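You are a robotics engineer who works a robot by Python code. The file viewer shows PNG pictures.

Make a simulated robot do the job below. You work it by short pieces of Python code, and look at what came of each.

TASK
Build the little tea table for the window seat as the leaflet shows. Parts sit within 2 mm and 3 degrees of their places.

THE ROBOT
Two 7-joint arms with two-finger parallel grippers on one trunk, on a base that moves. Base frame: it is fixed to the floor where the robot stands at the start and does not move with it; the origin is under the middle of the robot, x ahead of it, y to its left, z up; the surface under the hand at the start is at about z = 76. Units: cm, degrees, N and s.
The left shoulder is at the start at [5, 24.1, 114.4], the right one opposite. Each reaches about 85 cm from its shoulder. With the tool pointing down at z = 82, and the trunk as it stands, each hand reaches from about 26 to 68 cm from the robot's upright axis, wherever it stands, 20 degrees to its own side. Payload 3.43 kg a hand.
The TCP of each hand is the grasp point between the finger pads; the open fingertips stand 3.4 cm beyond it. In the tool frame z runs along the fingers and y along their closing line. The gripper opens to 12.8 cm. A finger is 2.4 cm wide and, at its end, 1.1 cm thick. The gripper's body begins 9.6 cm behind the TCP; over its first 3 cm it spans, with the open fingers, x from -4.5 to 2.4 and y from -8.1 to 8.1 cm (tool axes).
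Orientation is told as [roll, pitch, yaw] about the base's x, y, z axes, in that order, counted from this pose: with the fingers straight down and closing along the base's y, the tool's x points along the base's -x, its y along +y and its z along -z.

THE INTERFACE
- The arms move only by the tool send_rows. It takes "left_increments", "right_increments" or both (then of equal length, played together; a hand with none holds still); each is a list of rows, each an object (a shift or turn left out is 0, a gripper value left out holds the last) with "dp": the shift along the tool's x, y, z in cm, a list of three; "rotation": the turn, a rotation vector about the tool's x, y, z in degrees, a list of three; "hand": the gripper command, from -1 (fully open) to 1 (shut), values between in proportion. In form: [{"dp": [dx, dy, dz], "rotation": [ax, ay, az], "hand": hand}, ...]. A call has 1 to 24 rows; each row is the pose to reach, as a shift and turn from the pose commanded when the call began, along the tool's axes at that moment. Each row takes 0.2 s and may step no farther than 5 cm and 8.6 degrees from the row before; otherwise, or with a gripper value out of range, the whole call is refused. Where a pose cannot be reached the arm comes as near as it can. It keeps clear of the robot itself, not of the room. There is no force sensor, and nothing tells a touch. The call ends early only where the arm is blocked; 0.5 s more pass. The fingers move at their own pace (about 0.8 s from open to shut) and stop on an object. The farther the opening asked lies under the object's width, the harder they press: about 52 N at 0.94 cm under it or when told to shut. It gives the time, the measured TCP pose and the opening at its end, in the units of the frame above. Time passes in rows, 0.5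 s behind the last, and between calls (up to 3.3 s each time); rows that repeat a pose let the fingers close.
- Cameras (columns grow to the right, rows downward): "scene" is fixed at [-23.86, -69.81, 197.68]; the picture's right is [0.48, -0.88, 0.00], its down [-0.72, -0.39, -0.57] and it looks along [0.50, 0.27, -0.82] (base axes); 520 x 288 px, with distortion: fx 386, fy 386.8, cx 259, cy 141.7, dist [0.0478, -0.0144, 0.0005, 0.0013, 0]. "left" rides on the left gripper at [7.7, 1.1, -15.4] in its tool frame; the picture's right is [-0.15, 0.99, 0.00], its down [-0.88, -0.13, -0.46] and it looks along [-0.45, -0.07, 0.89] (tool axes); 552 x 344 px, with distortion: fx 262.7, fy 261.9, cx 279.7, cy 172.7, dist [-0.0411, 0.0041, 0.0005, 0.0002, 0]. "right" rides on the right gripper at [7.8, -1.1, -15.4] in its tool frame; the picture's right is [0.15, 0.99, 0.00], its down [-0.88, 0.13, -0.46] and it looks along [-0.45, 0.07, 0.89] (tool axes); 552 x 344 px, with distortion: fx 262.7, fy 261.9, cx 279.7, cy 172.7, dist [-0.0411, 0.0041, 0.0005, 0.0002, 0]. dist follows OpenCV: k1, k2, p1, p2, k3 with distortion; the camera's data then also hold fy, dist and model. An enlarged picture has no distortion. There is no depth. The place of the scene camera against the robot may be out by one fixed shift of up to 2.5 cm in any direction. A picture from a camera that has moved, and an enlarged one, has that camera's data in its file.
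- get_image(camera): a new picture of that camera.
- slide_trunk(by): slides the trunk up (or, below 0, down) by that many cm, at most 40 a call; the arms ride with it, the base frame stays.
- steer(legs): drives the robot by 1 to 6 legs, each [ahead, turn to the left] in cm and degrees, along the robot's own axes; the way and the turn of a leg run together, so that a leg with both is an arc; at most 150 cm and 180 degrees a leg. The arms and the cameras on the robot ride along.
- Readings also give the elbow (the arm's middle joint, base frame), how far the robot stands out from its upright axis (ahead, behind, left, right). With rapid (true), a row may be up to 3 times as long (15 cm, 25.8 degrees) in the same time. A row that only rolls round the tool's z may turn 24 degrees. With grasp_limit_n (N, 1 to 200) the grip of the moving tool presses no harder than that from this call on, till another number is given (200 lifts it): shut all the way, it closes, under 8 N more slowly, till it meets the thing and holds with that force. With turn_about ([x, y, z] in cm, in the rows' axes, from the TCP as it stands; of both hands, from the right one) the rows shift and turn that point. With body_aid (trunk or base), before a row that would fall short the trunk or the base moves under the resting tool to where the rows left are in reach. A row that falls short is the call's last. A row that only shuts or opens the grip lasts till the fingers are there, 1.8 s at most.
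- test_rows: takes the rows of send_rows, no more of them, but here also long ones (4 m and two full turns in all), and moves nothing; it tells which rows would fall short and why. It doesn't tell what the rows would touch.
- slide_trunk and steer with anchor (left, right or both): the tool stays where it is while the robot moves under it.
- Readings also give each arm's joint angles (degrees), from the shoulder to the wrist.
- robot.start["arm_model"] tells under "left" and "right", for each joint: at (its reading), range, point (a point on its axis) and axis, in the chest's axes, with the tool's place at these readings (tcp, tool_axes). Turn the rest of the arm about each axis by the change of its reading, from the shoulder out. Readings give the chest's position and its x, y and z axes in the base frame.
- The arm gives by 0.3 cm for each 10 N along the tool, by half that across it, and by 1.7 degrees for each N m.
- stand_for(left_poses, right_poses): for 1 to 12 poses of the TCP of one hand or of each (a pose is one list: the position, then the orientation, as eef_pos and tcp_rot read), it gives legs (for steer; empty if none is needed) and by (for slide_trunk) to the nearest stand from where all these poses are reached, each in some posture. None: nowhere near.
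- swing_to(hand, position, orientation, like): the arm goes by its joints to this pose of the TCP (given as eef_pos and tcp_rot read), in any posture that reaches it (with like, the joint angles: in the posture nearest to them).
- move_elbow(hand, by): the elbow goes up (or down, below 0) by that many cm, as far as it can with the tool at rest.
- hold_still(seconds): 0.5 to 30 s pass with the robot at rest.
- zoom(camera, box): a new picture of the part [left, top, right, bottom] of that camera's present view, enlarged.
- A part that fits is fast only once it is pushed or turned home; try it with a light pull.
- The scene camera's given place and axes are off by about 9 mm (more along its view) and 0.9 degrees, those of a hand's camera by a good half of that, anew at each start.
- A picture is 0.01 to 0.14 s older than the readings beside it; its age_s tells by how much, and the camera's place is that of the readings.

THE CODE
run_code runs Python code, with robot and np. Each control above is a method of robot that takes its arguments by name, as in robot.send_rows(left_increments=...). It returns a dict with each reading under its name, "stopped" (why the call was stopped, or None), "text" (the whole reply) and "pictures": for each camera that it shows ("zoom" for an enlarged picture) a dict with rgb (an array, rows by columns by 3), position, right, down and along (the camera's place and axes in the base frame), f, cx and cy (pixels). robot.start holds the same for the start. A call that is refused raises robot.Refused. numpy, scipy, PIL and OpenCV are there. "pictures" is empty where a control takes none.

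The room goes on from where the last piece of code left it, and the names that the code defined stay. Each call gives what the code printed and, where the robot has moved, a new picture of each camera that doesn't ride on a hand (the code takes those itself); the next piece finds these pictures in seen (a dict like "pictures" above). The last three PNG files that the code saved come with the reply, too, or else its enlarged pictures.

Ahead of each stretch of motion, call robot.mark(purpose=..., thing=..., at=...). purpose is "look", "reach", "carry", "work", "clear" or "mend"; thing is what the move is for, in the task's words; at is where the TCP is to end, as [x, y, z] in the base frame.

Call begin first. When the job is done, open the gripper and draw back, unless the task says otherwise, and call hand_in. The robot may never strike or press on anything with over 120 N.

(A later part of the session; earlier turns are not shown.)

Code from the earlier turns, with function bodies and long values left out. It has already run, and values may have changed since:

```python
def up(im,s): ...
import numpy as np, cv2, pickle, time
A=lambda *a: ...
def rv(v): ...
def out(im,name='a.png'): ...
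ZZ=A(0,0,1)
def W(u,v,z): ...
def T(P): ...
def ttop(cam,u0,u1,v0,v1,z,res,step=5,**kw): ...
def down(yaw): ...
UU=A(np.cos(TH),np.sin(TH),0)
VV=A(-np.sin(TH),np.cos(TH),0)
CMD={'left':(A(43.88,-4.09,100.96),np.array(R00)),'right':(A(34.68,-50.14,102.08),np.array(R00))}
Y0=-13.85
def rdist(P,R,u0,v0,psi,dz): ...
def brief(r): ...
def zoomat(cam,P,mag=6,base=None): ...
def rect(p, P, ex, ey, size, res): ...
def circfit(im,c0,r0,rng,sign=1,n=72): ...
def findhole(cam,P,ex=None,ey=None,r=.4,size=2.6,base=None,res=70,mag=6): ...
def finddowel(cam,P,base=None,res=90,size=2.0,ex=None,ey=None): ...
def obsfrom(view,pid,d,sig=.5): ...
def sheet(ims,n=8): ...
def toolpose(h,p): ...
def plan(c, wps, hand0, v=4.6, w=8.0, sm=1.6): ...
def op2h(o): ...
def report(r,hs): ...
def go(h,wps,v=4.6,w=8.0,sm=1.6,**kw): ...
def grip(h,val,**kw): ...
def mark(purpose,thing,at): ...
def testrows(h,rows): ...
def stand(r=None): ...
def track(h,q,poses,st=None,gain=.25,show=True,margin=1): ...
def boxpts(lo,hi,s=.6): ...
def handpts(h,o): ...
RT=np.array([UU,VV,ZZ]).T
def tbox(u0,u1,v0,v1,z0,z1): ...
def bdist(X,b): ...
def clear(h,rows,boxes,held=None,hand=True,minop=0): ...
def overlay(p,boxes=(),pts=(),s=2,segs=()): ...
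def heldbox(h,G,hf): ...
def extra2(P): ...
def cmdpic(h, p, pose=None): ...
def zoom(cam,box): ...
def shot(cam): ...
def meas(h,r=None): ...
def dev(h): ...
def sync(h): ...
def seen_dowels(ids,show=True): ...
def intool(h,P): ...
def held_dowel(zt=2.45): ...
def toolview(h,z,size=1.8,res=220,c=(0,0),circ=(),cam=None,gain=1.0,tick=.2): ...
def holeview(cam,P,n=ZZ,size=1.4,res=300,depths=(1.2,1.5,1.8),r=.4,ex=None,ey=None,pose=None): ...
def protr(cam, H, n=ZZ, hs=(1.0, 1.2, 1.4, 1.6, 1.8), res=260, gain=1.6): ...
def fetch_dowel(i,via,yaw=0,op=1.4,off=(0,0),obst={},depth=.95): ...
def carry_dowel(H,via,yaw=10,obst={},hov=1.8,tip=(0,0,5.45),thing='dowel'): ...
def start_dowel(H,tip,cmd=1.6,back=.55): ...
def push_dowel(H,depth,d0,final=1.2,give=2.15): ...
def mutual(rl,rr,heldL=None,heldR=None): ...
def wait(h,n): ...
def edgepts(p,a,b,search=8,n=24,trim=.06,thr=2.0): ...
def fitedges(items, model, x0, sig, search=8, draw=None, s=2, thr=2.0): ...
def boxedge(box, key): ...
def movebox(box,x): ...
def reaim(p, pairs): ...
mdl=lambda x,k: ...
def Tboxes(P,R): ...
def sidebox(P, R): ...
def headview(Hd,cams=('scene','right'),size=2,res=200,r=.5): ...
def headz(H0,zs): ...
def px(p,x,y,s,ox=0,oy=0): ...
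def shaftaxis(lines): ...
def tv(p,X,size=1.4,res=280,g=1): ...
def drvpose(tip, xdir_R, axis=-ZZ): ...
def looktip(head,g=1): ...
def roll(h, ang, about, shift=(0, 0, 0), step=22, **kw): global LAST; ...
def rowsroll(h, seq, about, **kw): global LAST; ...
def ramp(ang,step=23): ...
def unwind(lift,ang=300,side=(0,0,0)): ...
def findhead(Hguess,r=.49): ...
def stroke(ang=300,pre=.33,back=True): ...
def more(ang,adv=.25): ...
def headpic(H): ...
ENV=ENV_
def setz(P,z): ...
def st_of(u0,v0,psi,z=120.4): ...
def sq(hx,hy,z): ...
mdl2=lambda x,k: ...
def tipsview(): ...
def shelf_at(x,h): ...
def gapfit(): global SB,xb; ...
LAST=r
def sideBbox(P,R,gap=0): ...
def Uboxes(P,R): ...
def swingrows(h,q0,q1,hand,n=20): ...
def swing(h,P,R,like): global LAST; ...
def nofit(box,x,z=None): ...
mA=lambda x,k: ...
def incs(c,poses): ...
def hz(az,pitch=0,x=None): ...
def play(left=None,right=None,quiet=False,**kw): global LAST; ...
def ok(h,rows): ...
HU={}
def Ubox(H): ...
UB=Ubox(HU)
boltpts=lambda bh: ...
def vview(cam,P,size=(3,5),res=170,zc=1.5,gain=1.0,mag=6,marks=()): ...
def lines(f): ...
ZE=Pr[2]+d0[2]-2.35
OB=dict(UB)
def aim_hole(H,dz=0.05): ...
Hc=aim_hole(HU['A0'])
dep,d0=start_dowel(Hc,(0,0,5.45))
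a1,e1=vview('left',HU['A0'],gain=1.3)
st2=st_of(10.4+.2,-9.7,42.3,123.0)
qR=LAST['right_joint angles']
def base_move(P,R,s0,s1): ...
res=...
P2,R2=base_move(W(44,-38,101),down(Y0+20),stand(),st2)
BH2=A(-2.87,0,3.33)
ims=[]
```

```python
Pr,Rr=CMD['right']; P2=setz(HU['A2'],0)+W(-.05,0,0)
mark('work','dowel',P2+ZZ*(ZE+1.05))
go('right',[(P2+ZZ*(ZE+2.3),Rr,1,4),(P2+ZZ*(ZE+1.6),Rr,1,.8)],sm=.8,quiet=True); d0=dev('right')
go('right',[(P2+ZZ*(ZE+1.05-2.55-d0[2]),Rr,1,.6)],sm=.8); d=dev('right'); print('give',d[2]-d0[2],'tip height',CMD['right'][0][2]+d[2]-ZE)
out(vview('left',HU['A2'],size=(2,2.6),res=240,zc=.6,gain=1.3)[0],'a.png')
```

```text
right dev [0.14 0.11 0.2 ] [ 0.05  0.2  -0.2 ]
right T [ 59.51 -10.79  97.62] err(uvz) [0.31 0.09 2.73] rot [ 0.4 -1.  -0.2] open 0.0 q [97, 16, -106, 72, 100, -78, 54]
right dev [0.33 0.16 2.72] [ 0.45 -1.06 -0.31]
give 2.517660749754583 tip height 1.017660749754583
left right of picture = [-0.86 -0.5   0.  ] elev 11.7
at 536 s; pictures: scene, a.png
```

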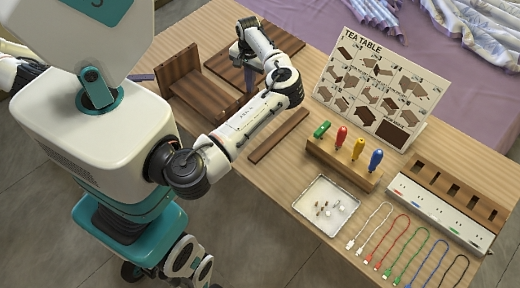

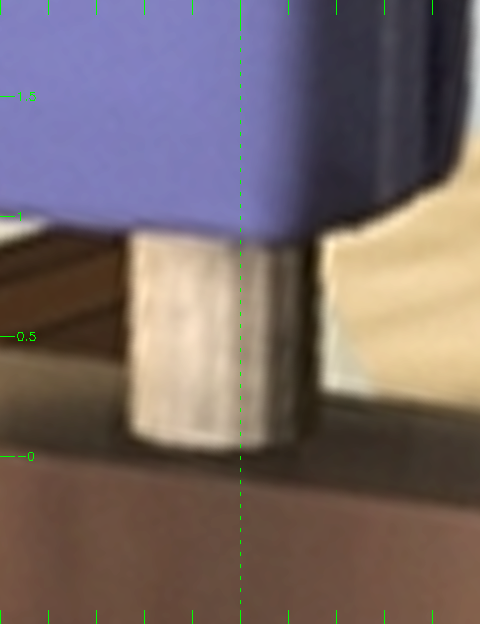

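```python
Pr,Rr=CMD['right']
go('right',[(Pr-ZZ*.3,Rr,1,.5)],sm=.4); d=dev('right'); print('give',d[2]-d0[2],'tip height',CMD['right'][0][2]+d[2]-ZE)
Pb=W(51.55,-56.2,84.3)
rr=plan(CMD['right'],[(P2+ZZ*(ZE+1.2),Rr,1,1.5),(P2+ZZ*(ZE+3.2),Rr,1,3),(W(57,-22,100.5),down(Y0+8),op2h(1.1)),(W(52,-48,92),down(Y0)),(Pb+ZZ*2,down(Y0)),(Pb,down(Y0),None,2)],1.0)
print(clear('right',rr[4:],dict(ENV,**UB)))
if ok('right',rr):
    mark('reach','cam bolt',Pb-ZZ*4.6); play(right=rr); dev('right')
    ims=[vview('left',HU[k],size=(2,2.6),res=240,zc=.6,gain=1.3)[0] for k in('A0','A1','A2')]; out(sheet(ims),'a.png')
    out(ttop('right',48,56,-60.5,-52.5,76.5,110,step=.5),'b.png')
```

```text
right T [ 59.5  -10.77  97.62] err(uvz) [0.3  0.11 3.03] rot [ 0.4 -1.1 -0.2] open 0.0 q [97, 16, -106, 71, 100, -78, 54]
right dev [0.32 0.18 3.02] [ 0.47 -1.16 -0.28]
give 2.8197130353251936 tip height 1.0197130353251964
{'table': (4.92, 11), 'Tkey': (7.09, 4), 'tray': (3.67, 11), 'A': (5.19, 0)}
right T [ 51.8  -56.12  84.45] err(uvz) [0.25 0.08 0.15] rot [ 0.3 -0.3  0.3] open 1.1 q [88, 80, -115, 90, 90, -62, 20]
right dev [ 0.28 -0.    0.11] [ 0.3  -0.23  0.15]
left right of picture = [-0.96 -0.29  0.  ] elev 13.0
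left right of picture = [-0.92 -0.4   0.  ] elev 12.4
left right of picture = [-0.87 -0.5   0.  ] elev 11.7
at 540 s; pictures: scene, a.png, b.png
```

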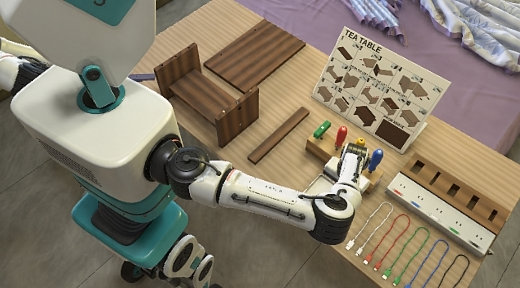

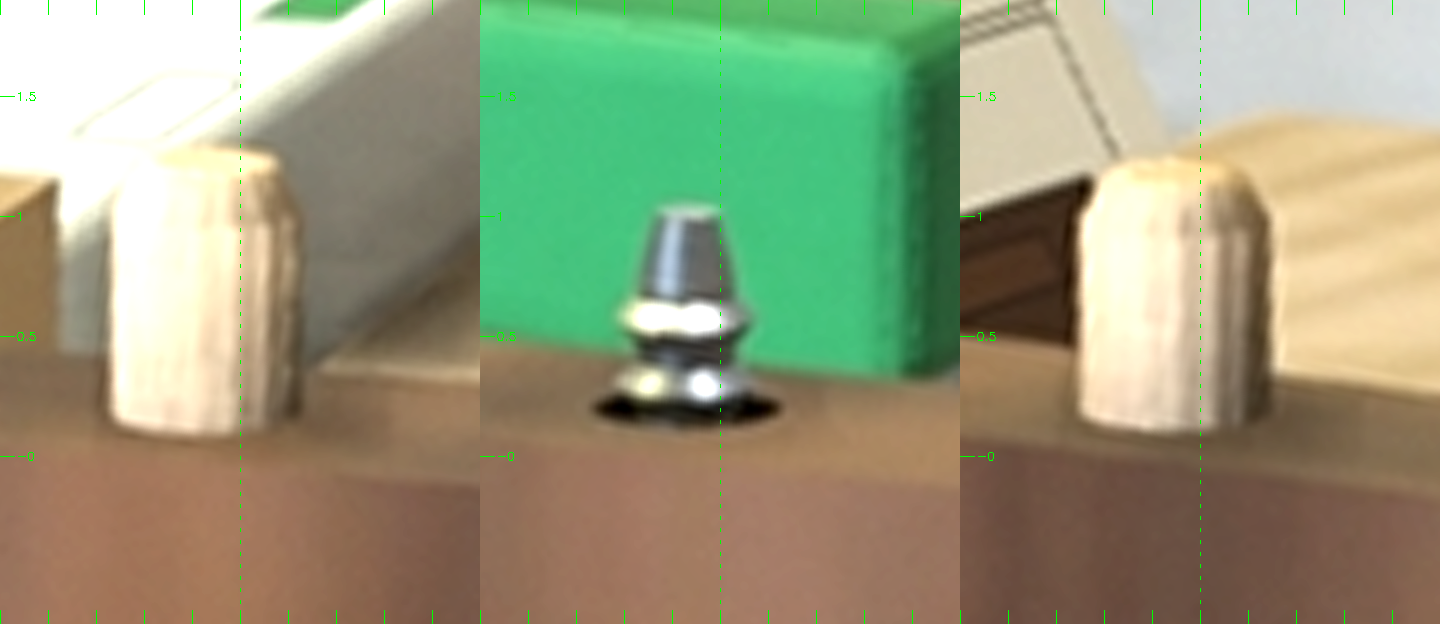

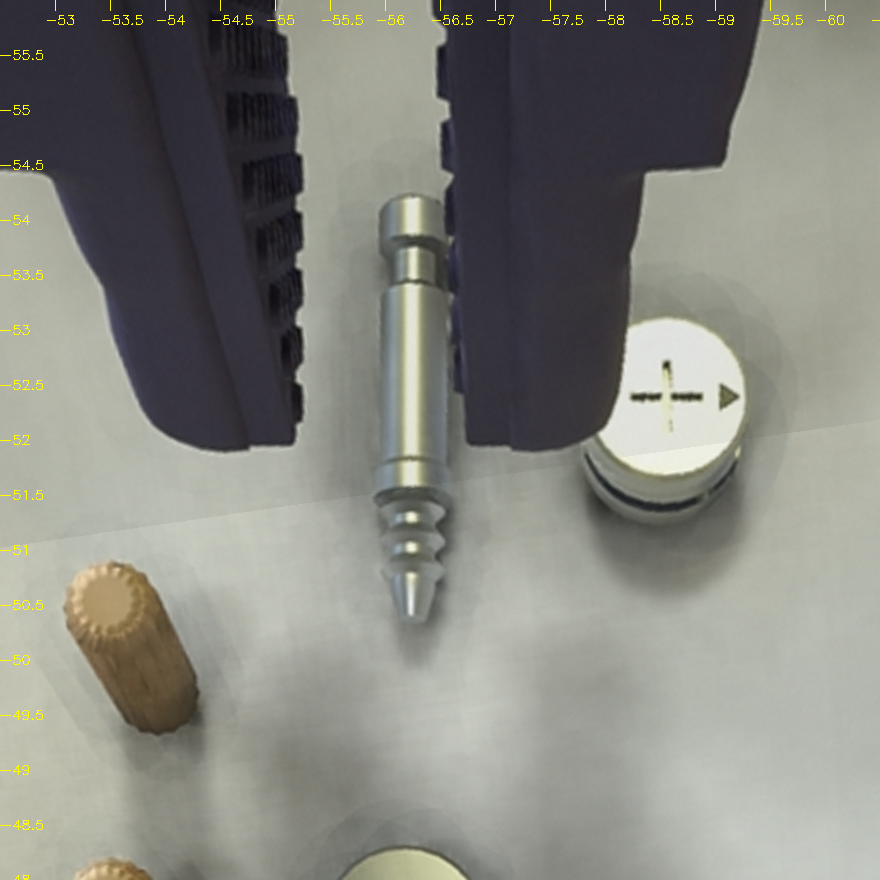

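```python
Pb=W(51.35,-56.1,79.64)
go('right',[(setz(Pb,83),down(Y0),None,1.2),(setz(Pb,81.1),down(Y0),None,1.2)],sm=.8); dev('right')
out(ttop('right',48,56,-60.5,-52.5,77.3,110,step=.5),'b.png')
```

```text
right T [ 51.4  -56.18  81.27] err(uvz) [ 0.05 -0.08  0.17] rot [ 0.3 -0.3  0.3] open 1.1 q [87, 77, -122, 88, 91, -55, 21]
right dev [ 0.1  -0.05  0.14] [ 0.31 -0.3   0.14]
at 541 s; pictures: scene, b.png
```

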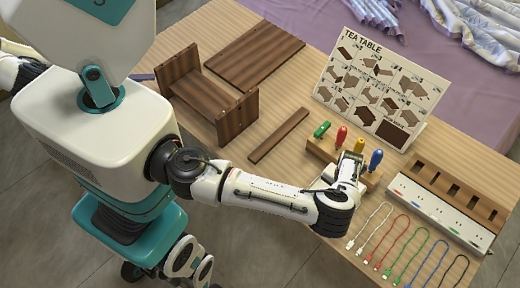

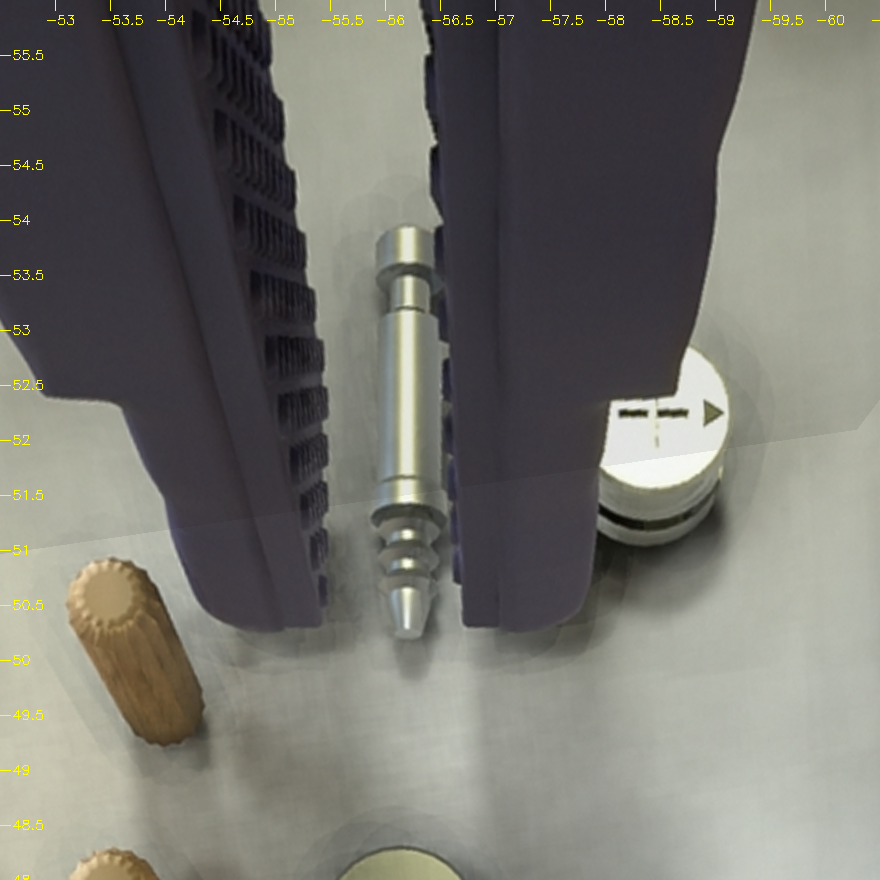

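```python
Pb=W(51.33,-56.02,79.64)
go('right',[(setz(Pb,80.85),down(Y0),None,.4),(Pb,down(Y0),None,.4)],sm=.6); d=dev('right')
a=ttop('right',49,55.5,-60,-53.5,76.5,110,step=.5)
assert d[2]<.35
Pb2=Pb+VV*-.14
play(right=[(Pb,down(Y0),op2h(.8)),(Pb2,down(Y0),1),(Pb2,down(Y0),1),(Pb2,down(Y0),1)])
out(sheet([a,ttop('right',49,55.5,-60,-53.5,76.5,110,step=.5)]),'b.png')
```

```text
right T [ 51.39 -55.9   79.73] err(uvz) [0.06 0.12 0.09] rot [ 0.2 -0.3  0.3] open 1.1 q [85, 76, -122, 86, 91, -53, 21]
right dev [0.05 0.08 0.13] [ 0.16 -0.26  0.15]
right T [ 51.33 -56.03  79.77] err(uvz) [-0.    0.13  0.13] rot [ 0.2 -0.3  0.3] open 0.58 q [85, 76, -122, 86, 91, -53, 21]
at 543 s; pictures: scene, b.png
```

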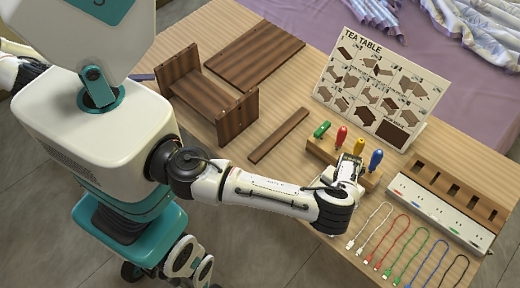

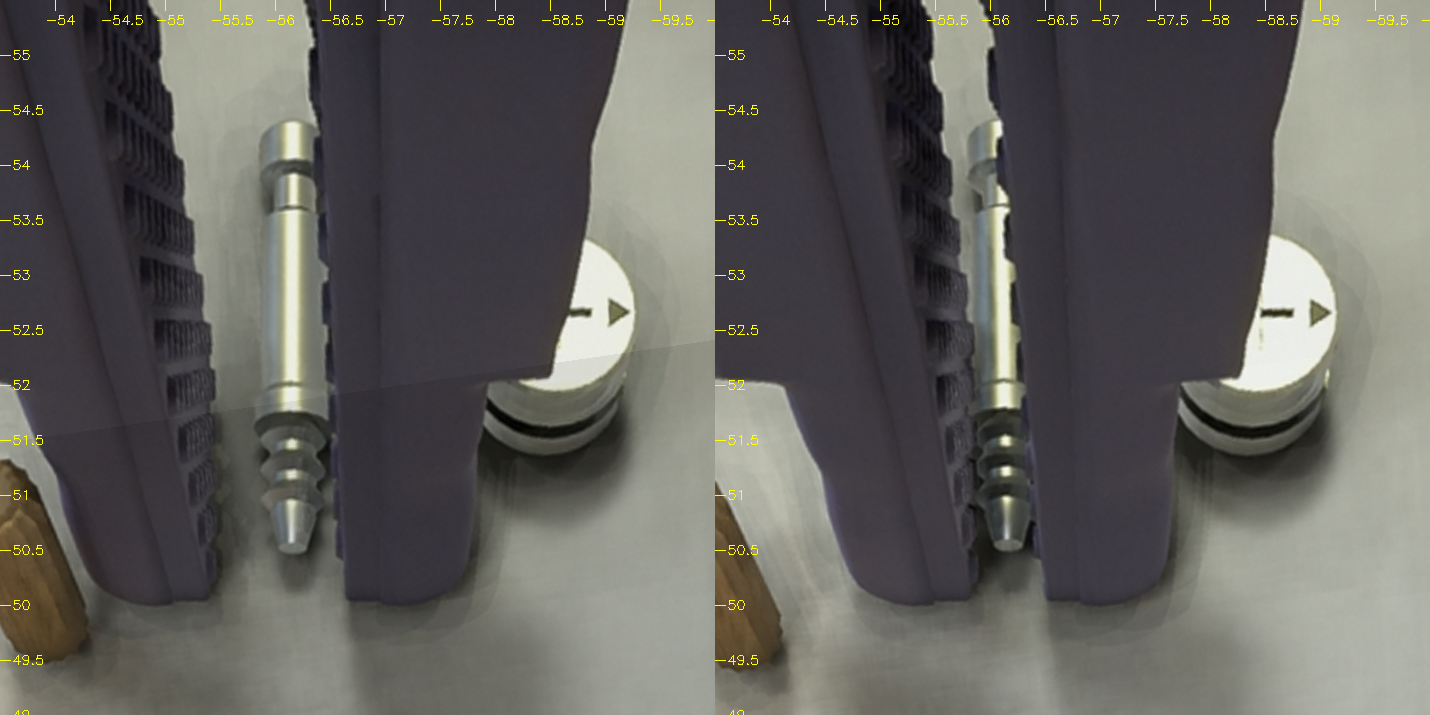

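```python
BH2=A(-3.04,.02,3.33); qR=LAST['right_joint angles']; s0=stand()
def arc(s,L,a):
    c=L if abs(a)<1e-6 else 2*L/np.radians(a)*np.sin(np.radians(a/2)); h=np.radians(s[2]+a/2)
    return (s[0]+c*np.cos(h),s[1]+c*np.sin(h),s[2]+a,s[3])
def tst(s): return np.round([*T(A(s[0],s[1],0))[:2],s[2]-Y0],1)
for L,a in [(12,22),(10,25),(13,19)]:
    st2=arc(s0,L,a); print('==',L,a,tst(st2))
    Pm,Rm0=W(47,-38,101),down(Y0+15)
    res=track('right',qR,[(W(51,-54,88),down(Y0)),(Pm,Rm0)],show=False)
    P2,R2=base_move(Pm,Rm0,s0,st2)
    Rh=hz(68,0,ZZ); Ph=HU['B1']+ZZ-Rh@BH2; Rm=hz(68,45,-ZZ)@rv([0,0,-90])
    res2=track('right',res[-1][0],[(P2,R2),(W(59,10,103),Rm),(Ph,Rh),(W(59,10,103),Rm),(W(61,-22,101),down(Y0+20)),(W(52,-48,92),down(Y0)),(W(47.5,-51.5,81.5),down(Y0)),(W(52,-48,92),down(Y0)),(W(61,-22,102),down(Y0+25)),(W(60,22.2,100),down(Y0+50)),(W(47,22.2,98),down(Y0+50))],st2)
```

```text
== 12 22 [15.7 -8.2 32.3]
[ 65 -16 101] [ 101   74 -100  121   93  -89   43] elb [ 15 -53   2] 
[ 59  10 103] [  95   50 -103  131   47  -53  -28] elb [ 27 -46   1] 
[52 19 97] [  74   22 -129  114  -46  -75  -57] elb [ 33 -34  -9] 
[ 59  10 103] [ 79  51 -86 131  47 -61 -36] elb [ 26 -47  -4] 
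[ 61 -22 101] [ 75  88 -72 132  92 -93  56] elb [  8 -55   0] 
[ 52 -48  92] [  67  138 -101  128   87  -59   21] elb [-15 -46   8] 
[ 48 -51  82] [  70  132 -127  118   75  -39   21] elb [-14 -48   6] 
[ 52 -48  92] [  62  137 -100  128   89  -54   21] elb [-14 -47  10] 
[ 61 -22 102] [ 63  88 -58 132  93 -95  51] elb [  8 -55   0] 
[ 60  22 100] [ 84   0 -79  58  79 -97  39] elb [ 36 -22  -3] 
[47 22 98] [ 81  -4 -83  77  80 -96  62] elb [ 36 -20  -4] 
== 10 25 [13.7 -8.7 35.3]
[ 63 -14 101] [ 101   74 -100  121   93  -89   43] elb [ 15 -53   2] 
[ 59  10 103] [  95   54 -103  130   48  -52  -31] elb [ 25 -48   1] 
[52 19 97] [  72   28 -126  114  -48  -72  -58] elb [ 31 -37 -10] 
[ 59  10 103] [ 79  55 -86 130  48 -59 -38] elb [ 24 -48  -3] 
[ 61 -22 101] [ 76  92 -74 130  92 -92  53] elb [  6 -55   0] 
[ 52 -48  92] [  69  139 -102  126   88  -60   21] elb [-16 -46   7] 
[ 48 -51  82] [  73  134 -127  117   77  -41   19] elb [-15 -47   5] 
[ 52 -48  92] [  64  139 -101  126   90  -56   21] elb [-15 -46   9] 
[ 61 -22 102] [ 64  92 -59 130  94 -93  48] elb [  6 -55   1] 
[ 60  22 100] [ 84   3 -78  57  78 -97  38] elb [ 36 -24  -3] 
[47 22 98] [ 81   1 -81  78  79 -96  61] elb [ 36 -22  -5] 
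== 13 19 [16.7 -8.1 29.3]
[ 65 -18 101] [ 101   74 -100  121   93  -89   43] elb [ 15 -53   2] 
[ 59  10 103] [  95   45 -104  130   47  -53  -26] elb [ 28 -45   2] 
[52 19 97] [  76   17 -131  113  -45  -76  -56] elb [ 34 -32  -9] 
[ 59  10 103] [ 79  46 -86 130  47 -62 -36] elb [ 28 -45  -4] 
[ 61 -22 101] [ 75  83 -71 132  91 -94  57] elb [ 10 -55  -1] 
[ 52 -48  92] [ 65 135 -99 130  86 -58  23] elb [-14 -47   8] 
[ 48 -51  82] [  67  128 -124  120   73  -37   24] elb [-12 -49   6] 
[ 52 -48  92] [ 60 135 -98 130  88 -55  24] elb [-13 -48  10] 
[ 61 -22 102] [ 65  83 -58 132  92 -97  53] elb [ 11 -55  -1] 
[ 60  22 100] [ 85  -5 -80  55  80 -96  39] elb [ 36 -19  -2] 
[47 22 98] [ 82  -8 -84  75  81 -95  61] elb [ 35 -18  -4]
at 543 s; pictures: none, as the robot has not moved
```

```python
Pr,Rr=CMD['right']
rr=plan(CMD['right'],[(setz(Pr,83),Rr,1,2),(W(50.5,-53,90),down(Y0+3)),(Pm,Rm0)],1.0)
assert ok('right',rr)
mark('carry','cam bolt',HU['B1']+ZZ*4)
play(right=rr)
def steer(legs,**kw):
    global LAST
    r=robot.steer(legs=legs,**kw); LAST=r; sync('left'); sync('right'); print('stopped',r['stopped'],'stand',tst(stand()),round(stand()[3],1),'L',np.round(T(CMD['left'][0]),1),'R',np.round(T(CMD['right'][0]),1)); return r
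r=steer([[12,22]])
s=shot('scene'); out(up(s['rgb'],2),'a.png'); out(up(shot('left')['rgb'],2),'b.png')
for k in ('B0','B1','B2'):
    for c in ('scene','left'):
        try:
            e=findhole(c,HU[k]); print(k,c,np.round(T(e['P']-HU[k]),2),round(e['r'],2),round(e['e'],2))
        except Exception as ex: print(ex)
```

```text
right T [ 46.98 -37.82 101.13] err(uvz) [-0.02  0.18  0.13] rot [ 0.1 -0.3  0.2] open 0.58 q [107, 73, -106, 122, 94, -88, 43]
stopped None stand [15.8 -8.2 32.2] 123.3 L [ 34.4  34.  102.9] R [ 64.6 -15.7 101.1]
B0 scene [-0.52  0.42  0.  ] 0.37 0.98
B0 left [ 0.48 -0.21  0.  ] 0.39 0.41
B1 scene [0.14 0.54 0.  ] 0.39 0.8
B1 left [ 0.56 -0.25  0.  ] 0.39 0.52
B2 scene [-0.   -0.03  0.  ] 0.39 0.39
B2 left [ 0.64 -0.25  0.  ] 0.38 0.74
at 547 s; pictures: scene, a.png, b.png
```

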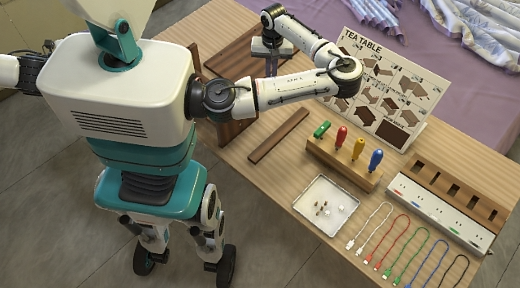

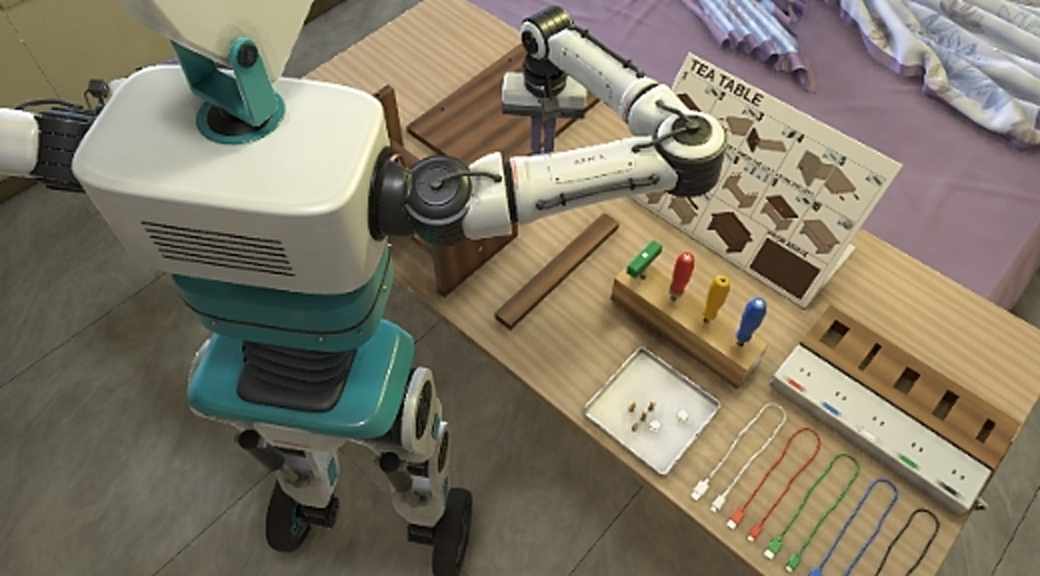

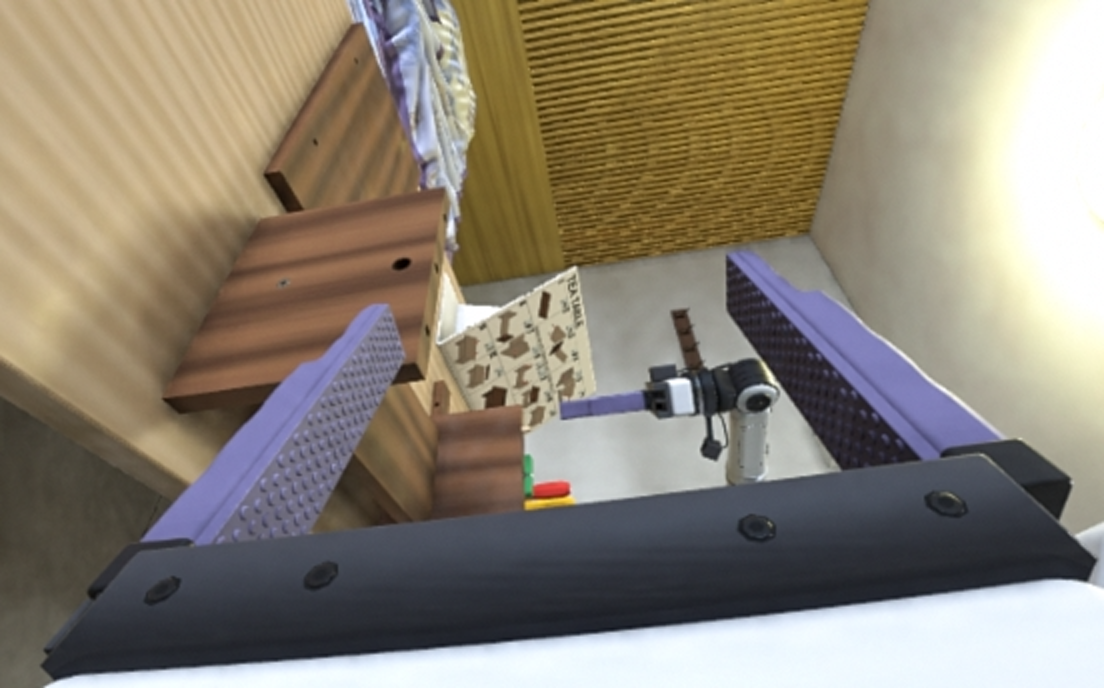

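```python
Rh=hz(68,0,ZZ); Ph=HU['B1']+ZZ*.9-Rh@BH2; Rm=hz(68,45,-ZZ)@rv([0,0,-90])
OB=dict(UB); OB['pinsA']=(HU['A1']+ZZ*.5,RT,A(7,.6,.55))
rr=plan(CMD['right'],[(W(60,10,104),Rm),(Ph+ZZ*2.5,Rh),(Ph,Rh,1,1.5)],1.0)
bp=np.array([BH2+A(t,0,0) for t in np.linspace(0,3.85,8)])
print(len(rr),clear('right',rr,dict(ENV,**OB),bp,minop=.5),mutual([(*CMD['left'],-1)]*len(rr),rr))
if ok('right',rr):
    mark('carry','cam bolt',Ph); play(right=rr); d=dev('right')
    H=HU['B1']; a1,e1=vview('left',H,gain=1.3); out(a1,'a.png'); b=shot('right'); out(up(b['rgb'],2),'b.png')
    E={k:findhole('right',HU[k]-ZZ*d[2],base=b) for k in('B0','B2')}
    for k,e in E.items(): print(k,np.round(T(e['P']-HU[k]),2),round(e['r'],2),round(e['e'],2))
    mid=(E['B0']['P']+E['B2']['P'])/2; print('mid in tool',Rh.T@(mid-Ph),np.linalg.norm(E['B0']['P']-E['B2']['P']))
```

```text
31 {'A': (0.36, 29), 'B': (0.9, 30), 'pinsA': (0.81, 29)} (np.float64(17.7), 29)
right T [52.22 19.23 97.18] err(uvz) [-0.05 -0.02  0.09] rot [ 0.2  0.2 -0.1] open 0.58 q [70, 24, -125, 114, -48, -73, -61]
right dev [-0.17  0.11  0.07] [ 0.2   0.28 -0.17]
left right of picture = [-0.64 -0.77  0.  ] elev 15.9
B0 [ 0.24  0.07 -0.07] 0.39 0.24
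B2 [ 0.26  0.19 -0.07] 0.39 0.19
mid in tool [-4.01   0.215  3.536] 12.976962150914678
at 555 s; pictures: scene, a.png, b.png
```

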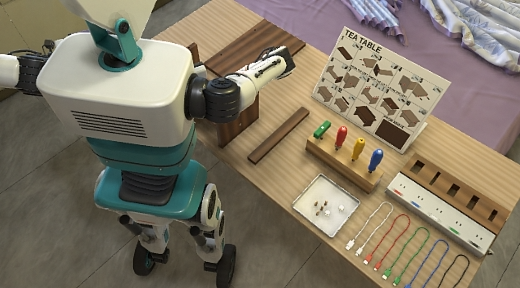

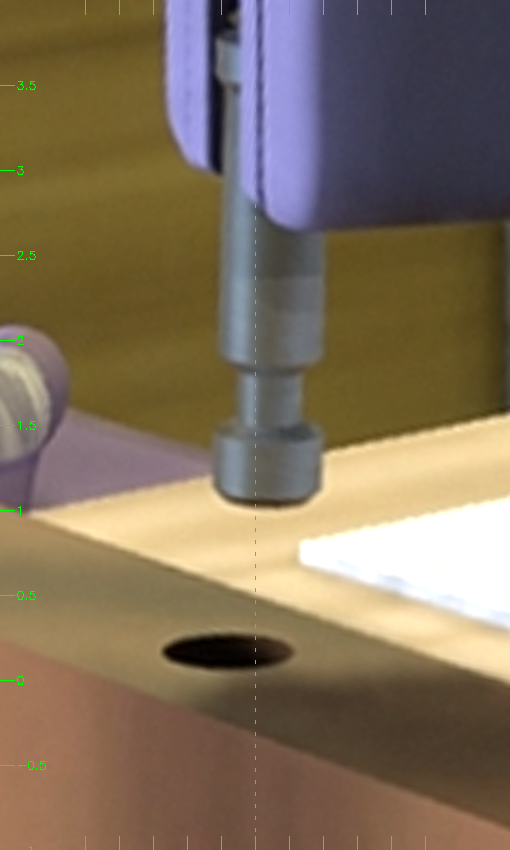

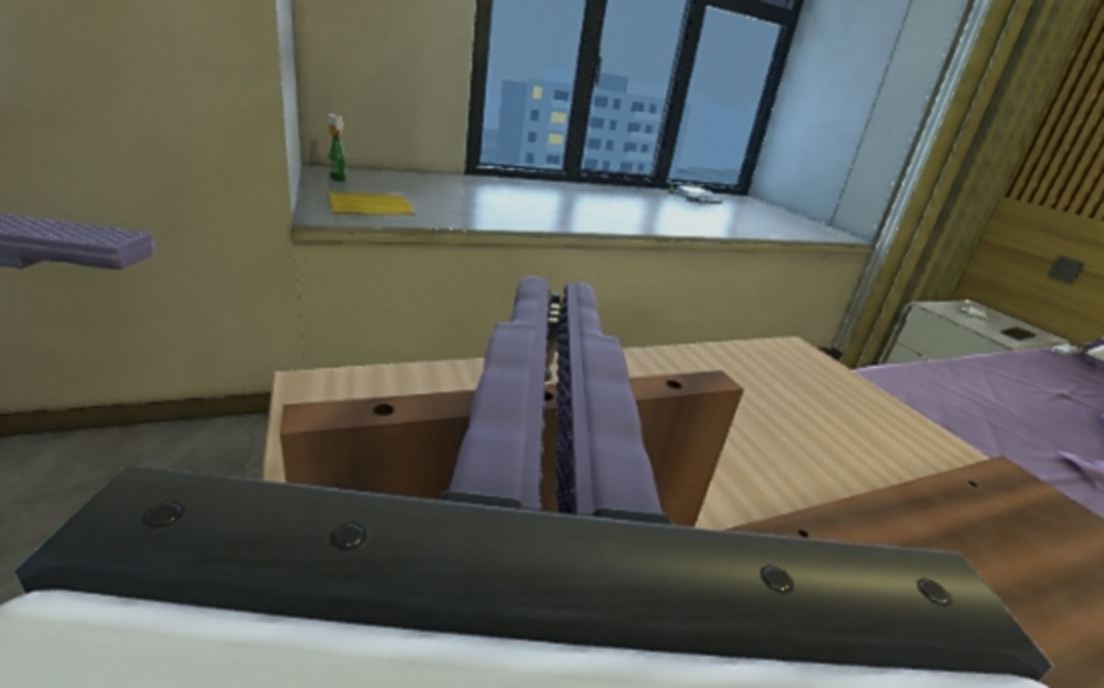

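```python
el=A(LAST['right_elbow']); Pr,Rr=CMD['right']; wr=Pr-Rr[:,2]*23.6; print(T(el),T(wr))
X=np.linspace(wr,el,30)-ZZ*2.2; print([round(float(bdist(X,OB[k]).min()),1) for k in('A','pinsA')])
out(overlay(zoomat('left',wr-ZZ*2,3.5),pts=[wr,HU['A0']],s=2),'a.png')
out(overlay(zoomat('scene',wr-ZZ*2,4),pts=[wr,HU['A0']],s=2),'b.png')
```

```text
[ 61.277 -20.909 111.97 ] [43.424 -2.634 97.09 ]
[5.8, 5.3]
at 555 s; pictures: a.png, b.png
```

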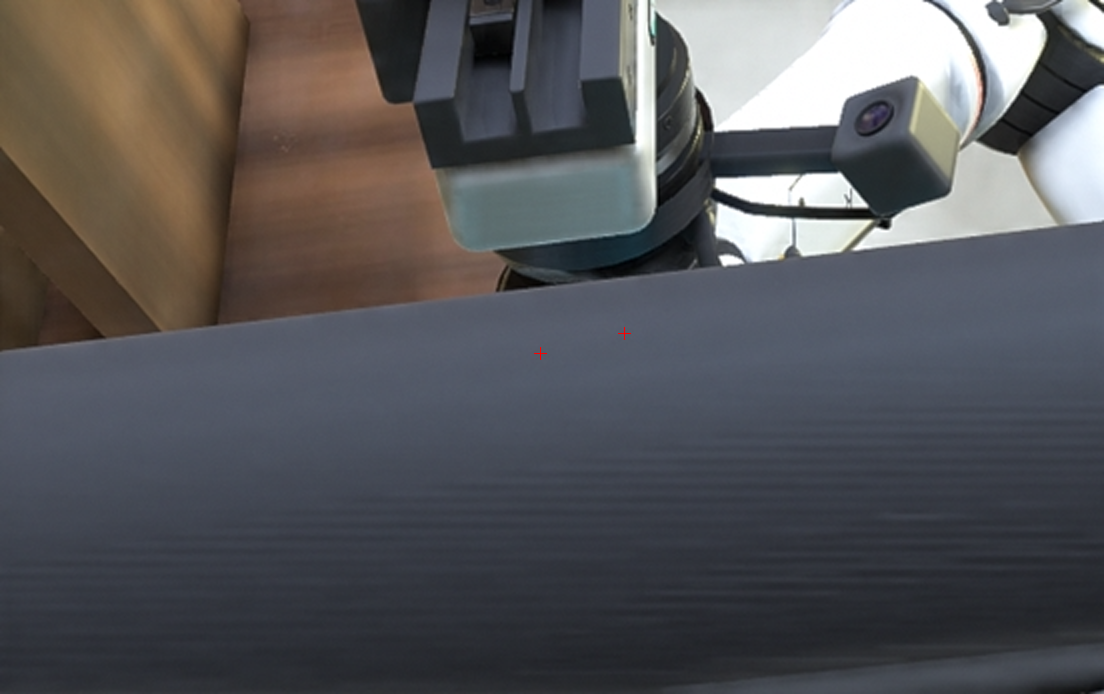

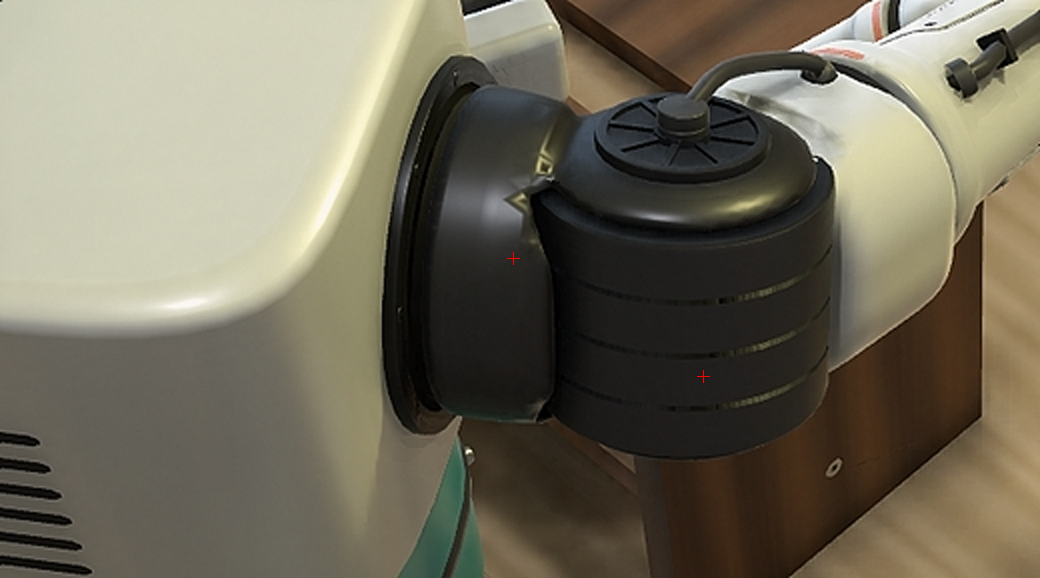

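```python
hd=Pr+Rr@BH2+W(.25,.10,-.62); Rh=hz(62,0,ZZ)
mark('work','cam bolt into the side',hd-Rh@BH2-ZZ*1.3)
go('right',[(hd-Rh@BH2,Rh,1,.6)],w=3,sm=.8); d=dev('right')
def bolt_check():
    a1,e1=vview('left',H,gain=1.3); out(a1,'a.png'); b=shot('right'); d=dev('right')
    E={k:findhole('right',HU[k]+W(.25,.13,-d[2]),base=b) for k in('B0','B2')}
    mid=(E['B0']['P']+E['B2']['P'])/2; print('mid in tool',CMD['right'][1].T@(mid-CMD['right'][0]),np.linalg.norm(E['B0']['P']-E['B2']['P']),[round(e['e'],2) for e in E.values()])
    el=A(LAST['right_elbow']); Pr,Rr=CMD['right']; wr=Pr-Rr[:,2]*23.6; X=np.linspace(wr,el,30)-ZZ*1.4; print([round(float(bdist(X,OB[k]).min()),1) for k in('A','pinsA')])
bolt_check()
```

```text
right T [52.05 19.65 96.53] err(uvz) [-0.15  0.15  0.06] rot [0.  0.1 0. ] open 0.58 q [66, 21, -122, 113, -45, -79, -65]
right dev [-0.23  0.13  0.07] [ 0.09  0.18 -0.02]
left right of picture = [-0.64 -0.77  0.  ] elev 15.9
right dev [-0.23  0.13  0.07] [ 0.09  0.18 -0.02]
mid in tool [-3.393  0.036  3.371] 12.95039313575361 [0.17, 0.19]
[6.5, 5.9]
at 556 s; pictures: scene, a.png
```

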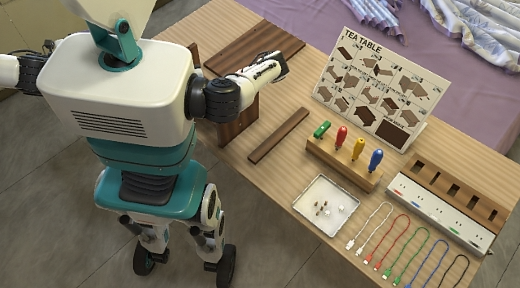

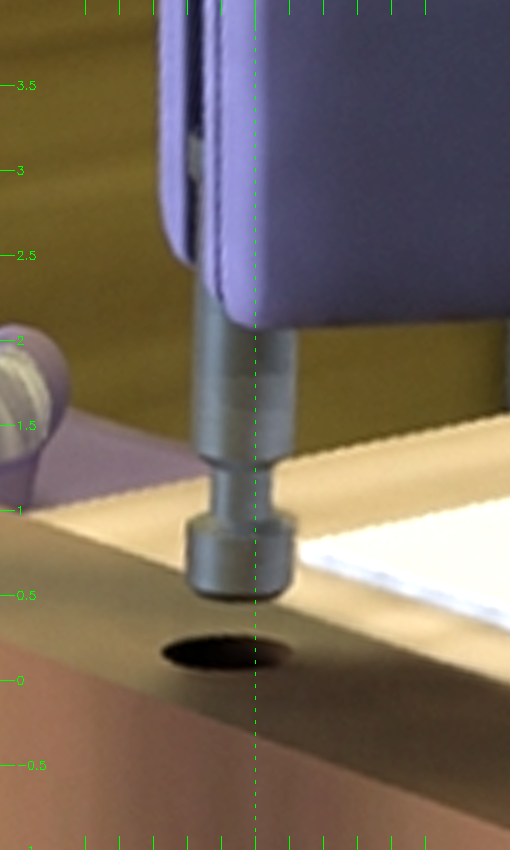

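```python
Pr,Rr=CMD['right']; P1=Pr+W(.05,.07,0)
go('right',[(P1-ZZ*.2,Rr,1,.3),(P1-ZZ*1.55,Rr,1,.45)],sm=.6); d1=dev('right')
out(vview('left',H,gain=1.3)[0],'a.png')
```

```text
right T [52.05 19.61 94.98] err(uvz) [-0.2   0.04  0.06] rot [-0.   0.1  0.1] open 0.47 q [65, 20, -123, 110, -47, -78, -63]
right dev [-0.17  0.15  0.  ] [-0.01  0.22  0.09]
left right of picture = [-0.64 -0.77  0.  ] elev 15.8
at 557 s; pictures: scene, a.png
```

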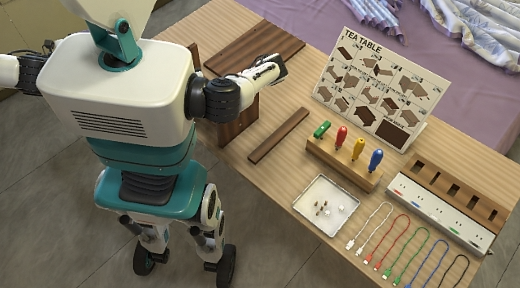

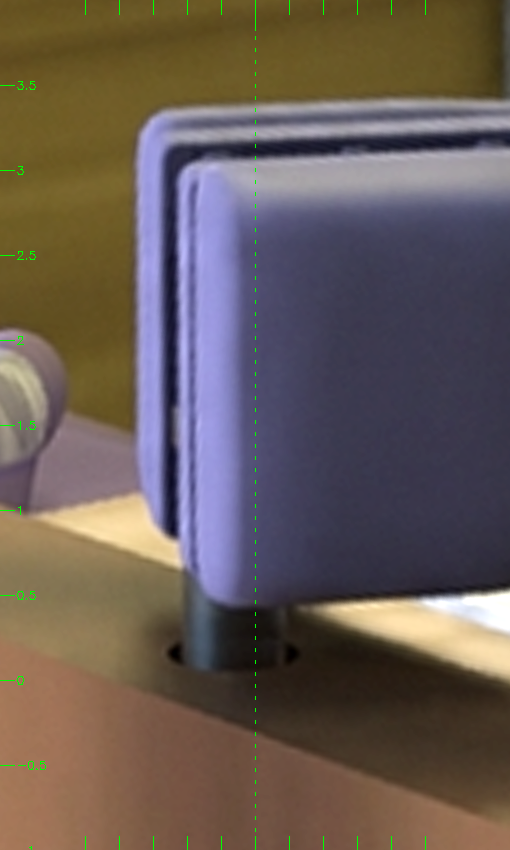

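```python
grip('right',op2h(1.4),quiet=True); out(vview('left',H,gain=1.3)[0],'a.png')
Pr,Rr=CMD['right']
via=[(Pr+ZZ*3.5,Rr,op2h(1.4),2),(W(60,10,104),Rm),(W(61,-20,102),down(Y0+25)),(W(53,-46,92),down(Y0+5))]
rows=plan(CMD['right'],via,op2h(1.4)); print(clear('right',rows,dict(ENV,**OB))); print(testrows('right',rows))
r=fetch_dowel(4,via,0,1.4,(0,0),{'B':UB['B']})
```

```text
left right of picture = [-0.64 -0.77  0.  ] elev 15.9
{'Tkey': (5.29, 35), 'A': (1.48, 1), 'B': (1.23, 0), 'pinsA': (3.7, 0)}
every row is in reach
43 {'table': (4.76, 41), 'Tkey': (5.3, 34), 'tray': (3.51, 41), 'B': (2.89, 0)} every row is in reach
right T [ 49.84 -54.04  84.14] err(uvz) [-0.06 -0.06 -0.  ] rot [ 0.3 -0.1  0.2] open 1.45 q [66, 133, -119, 115, 87, -41, 11]
ok [4, 6, 7, 8] shift [ 0.285  0.336 -0.304] res 0.08
right T [ 50.11 -53.56  81.41] err(uvz) [-0.07  0.08  0.12] rot [0.3 0.  0.1] open 0.6 q [68, 129, -124, 112, 83, -38, 15]
at 569 s; pictures: scene, a.png, c.png
```

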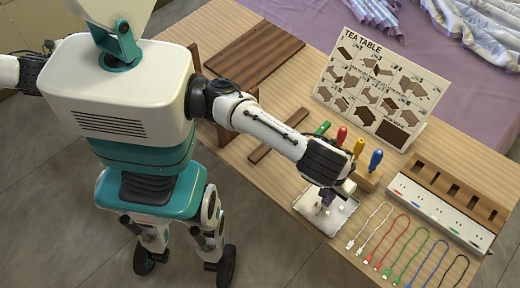

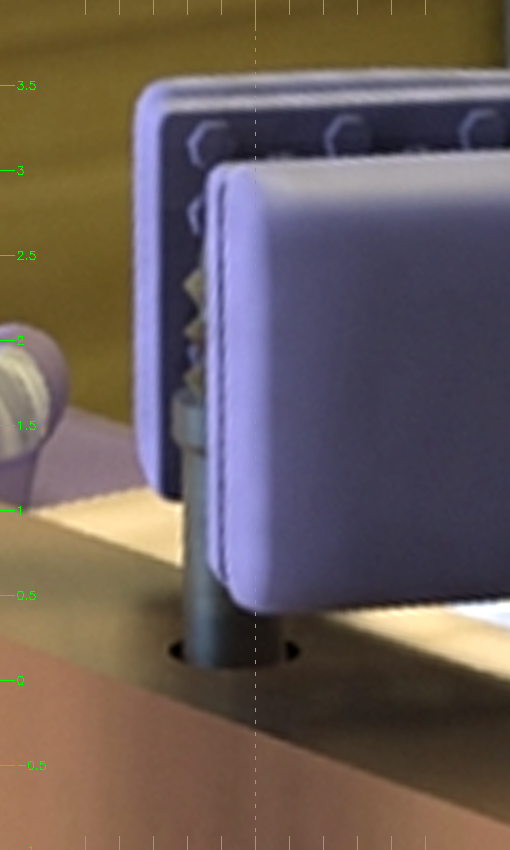

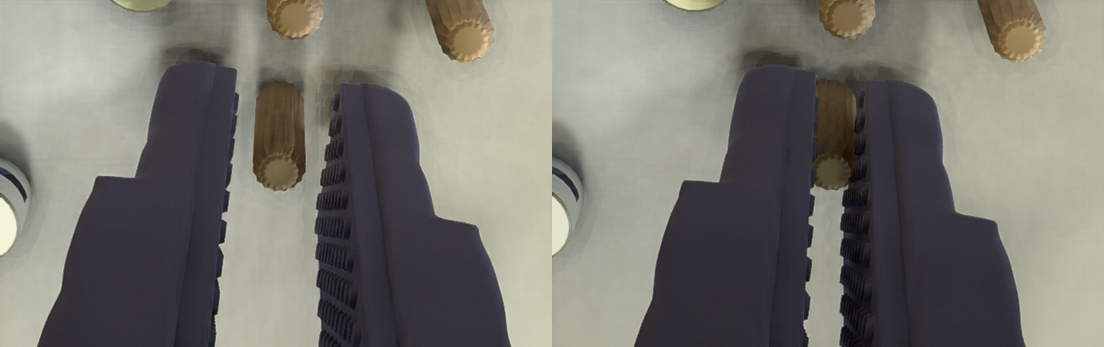

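```python
OB['boltB']=(HU['B1']+ZZ*1.3,RT,A(.4,.4,1.4))
d=carry_dowel(HU['B2'],[(W(54,-45,93),down(Y0+5)),(W(62,-20,102.5),down(Y0+22))],45,OB,tip=(0,0,5.3))
Hc=aim_hole(HU['B2'])
a0,e1=vview('left',HU['B2'],gain=1.3); out(a0,'a.png'); print(T(Hc-HU['B2'])@T(e1))
```

```text
22 {'table': (5.65, 0), 'drivers': (7.76, 4), 'Tkey': (5.07, 4), 'tray': (4.4, 0), 'A': (3.74, 10), 'B': (1.65, 19), 'pinsA': (2.99, 10), 'boltB': (4.53, 19)} every row is in reach
right T [ 59.81  22.12 100.26] err(uvz) [-0.2  -0.03  0.01] rot [ 0.  -0.3  0. ] open 0.6 q [85, 0, -78, 58, 79, -97, 45]
hole [60.041 22.113 93.15 ] off [ 0.025 -0.041  0.   ] 0.379 0.44
right dev [-0.14  0.04  0.  ] [-0.   -0.26 -0.07]
hole off [ 0.02 -0.03 -0.05] 0.372 0.56
left right of picture = [-0.56 -0.83  0.  ] elev 14.1
0.013630684150321102
at 574 s; pictures: scene, a.png
```

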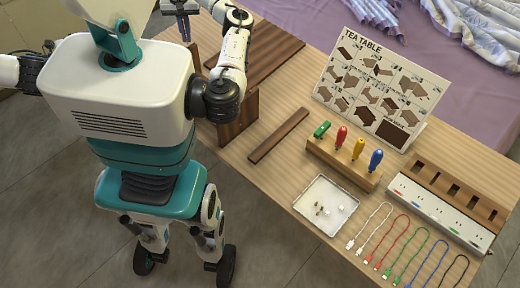

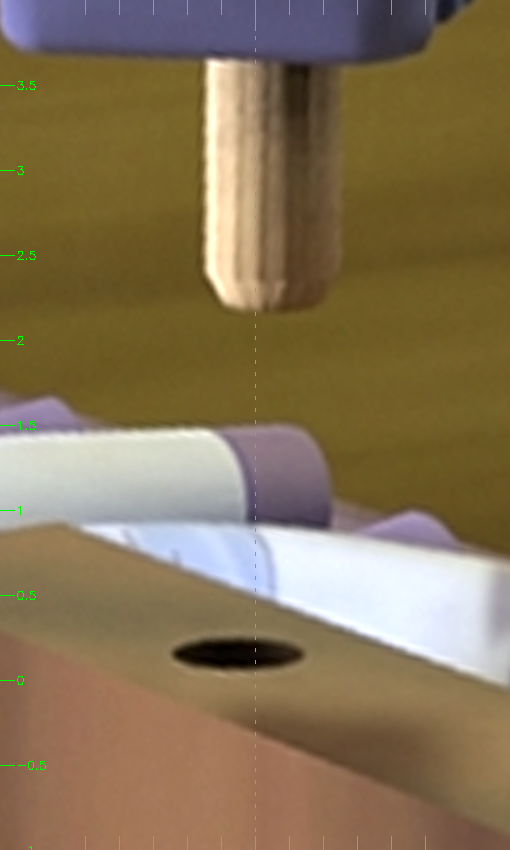

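```python
Hc=HU['B2']+W(.13,.14,-.22)
dep,d0=start_dowel(Hc,(0,0,5.3))
out(vview('left',HU['B2'],gain=1.3)[0],'a.png')
```

```text
right dev [-0.14  0.04  0.  ] [-0.   -0.26 -0.07]
right dev [0.06 0.07 0.45] [ 0.05 -0.2  -0.07]
give 0.45 depth 1.15
left right of picture = [-0.56 -0.83  0.  ] elev 14.0
at 576 s; pictures: scene, a.png
```

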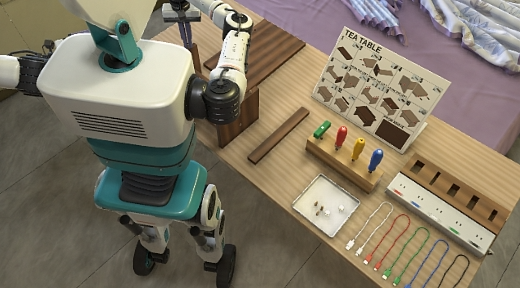

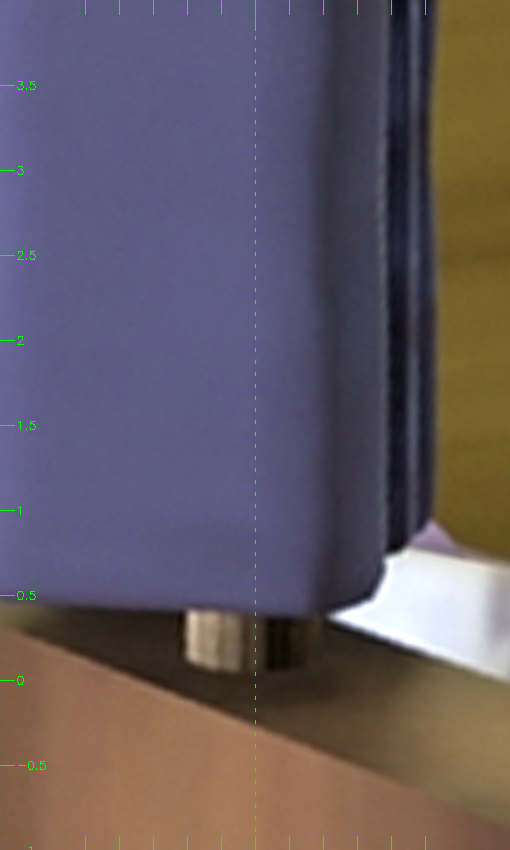

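```python
def push2(H,depth,d0,final=1.0,give=2.55,tipz=5.45):
    c,R=CMD['right']; Pc=H+ZZ*3.45; top_=3.0-depth; Pu=setz(c,H[2]+tipz-depth-.1); o=op2h(1.5)
    play(right=[(Pu,R,1),(Pu,R,o),(Pu,R,o),(Pu,R,o)]+plan((Pu,R),[(Pc+ZZ*(top_+.6),None,None,1.2)],o,sm=.6),quiet=True)
    grip('right',1,quiet=True); mark('work','dowel',Pc+ZZ*final)
    go('right',[(Pc+ZZ*(top_-.3),None,None,.8),(Pc+ZZ*(final-give),None,None,.6)],sm=1,quiet=True); d=dev('right'); print('give',round(d[2]-d0[2],2),'height',round(final-give+d[2]-d0[2],2))
push2(Hc,dep,d0,tipz=5.3)
Pr,Rr=CMD['right']; ZEB=Hc[2]+3.45
Hb=setz(HU['B1'],0)+W(.2,.12,0)+Rr[:,1]*.38
mark('work','cam bolt',Hb+ZZ*(ZEB+.8))
go('right',[(setz(Pr,ZEB+1.2),Rr,1,1.5),(setz(Pr,ZEB+3.0)-UU*1.2,Rr,1,2.5),(Hb+ZZ*(ZEB+3.3),Rr,1,2.5)],sm=.8); d0=dev('right')
ims=[vview('left',HU[k],gain=1.3)[0] for k in('B2','B1')]
out(sheet(ims+[zoomat('right',HU['B1']+ZZ*2.5,6)['rgb']]),'a.png')
```

```text
right dev [ 0.12 -0.    2.69] [ 0.56 -0.59 -0.09]
give 2.69 height 1.14
right T [53.41 22.75 99.85] err(uvz) [-0.05  0.03  0.17] rot [ 0.1 -0.1 -0. ] open 0.0 q [84, -2, -80, 68, 80, -97, 56]
right dev [-0.03  0.05  0.16] [ 0.1  -0.08 -0.13]
left right of picture = [-0.56 -0.83  0.  ] elev 14.1
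left right of picture = [-0.64 -0.77  0.  ] elev 15.9
at 582 s; pictures: scene, a.png
```

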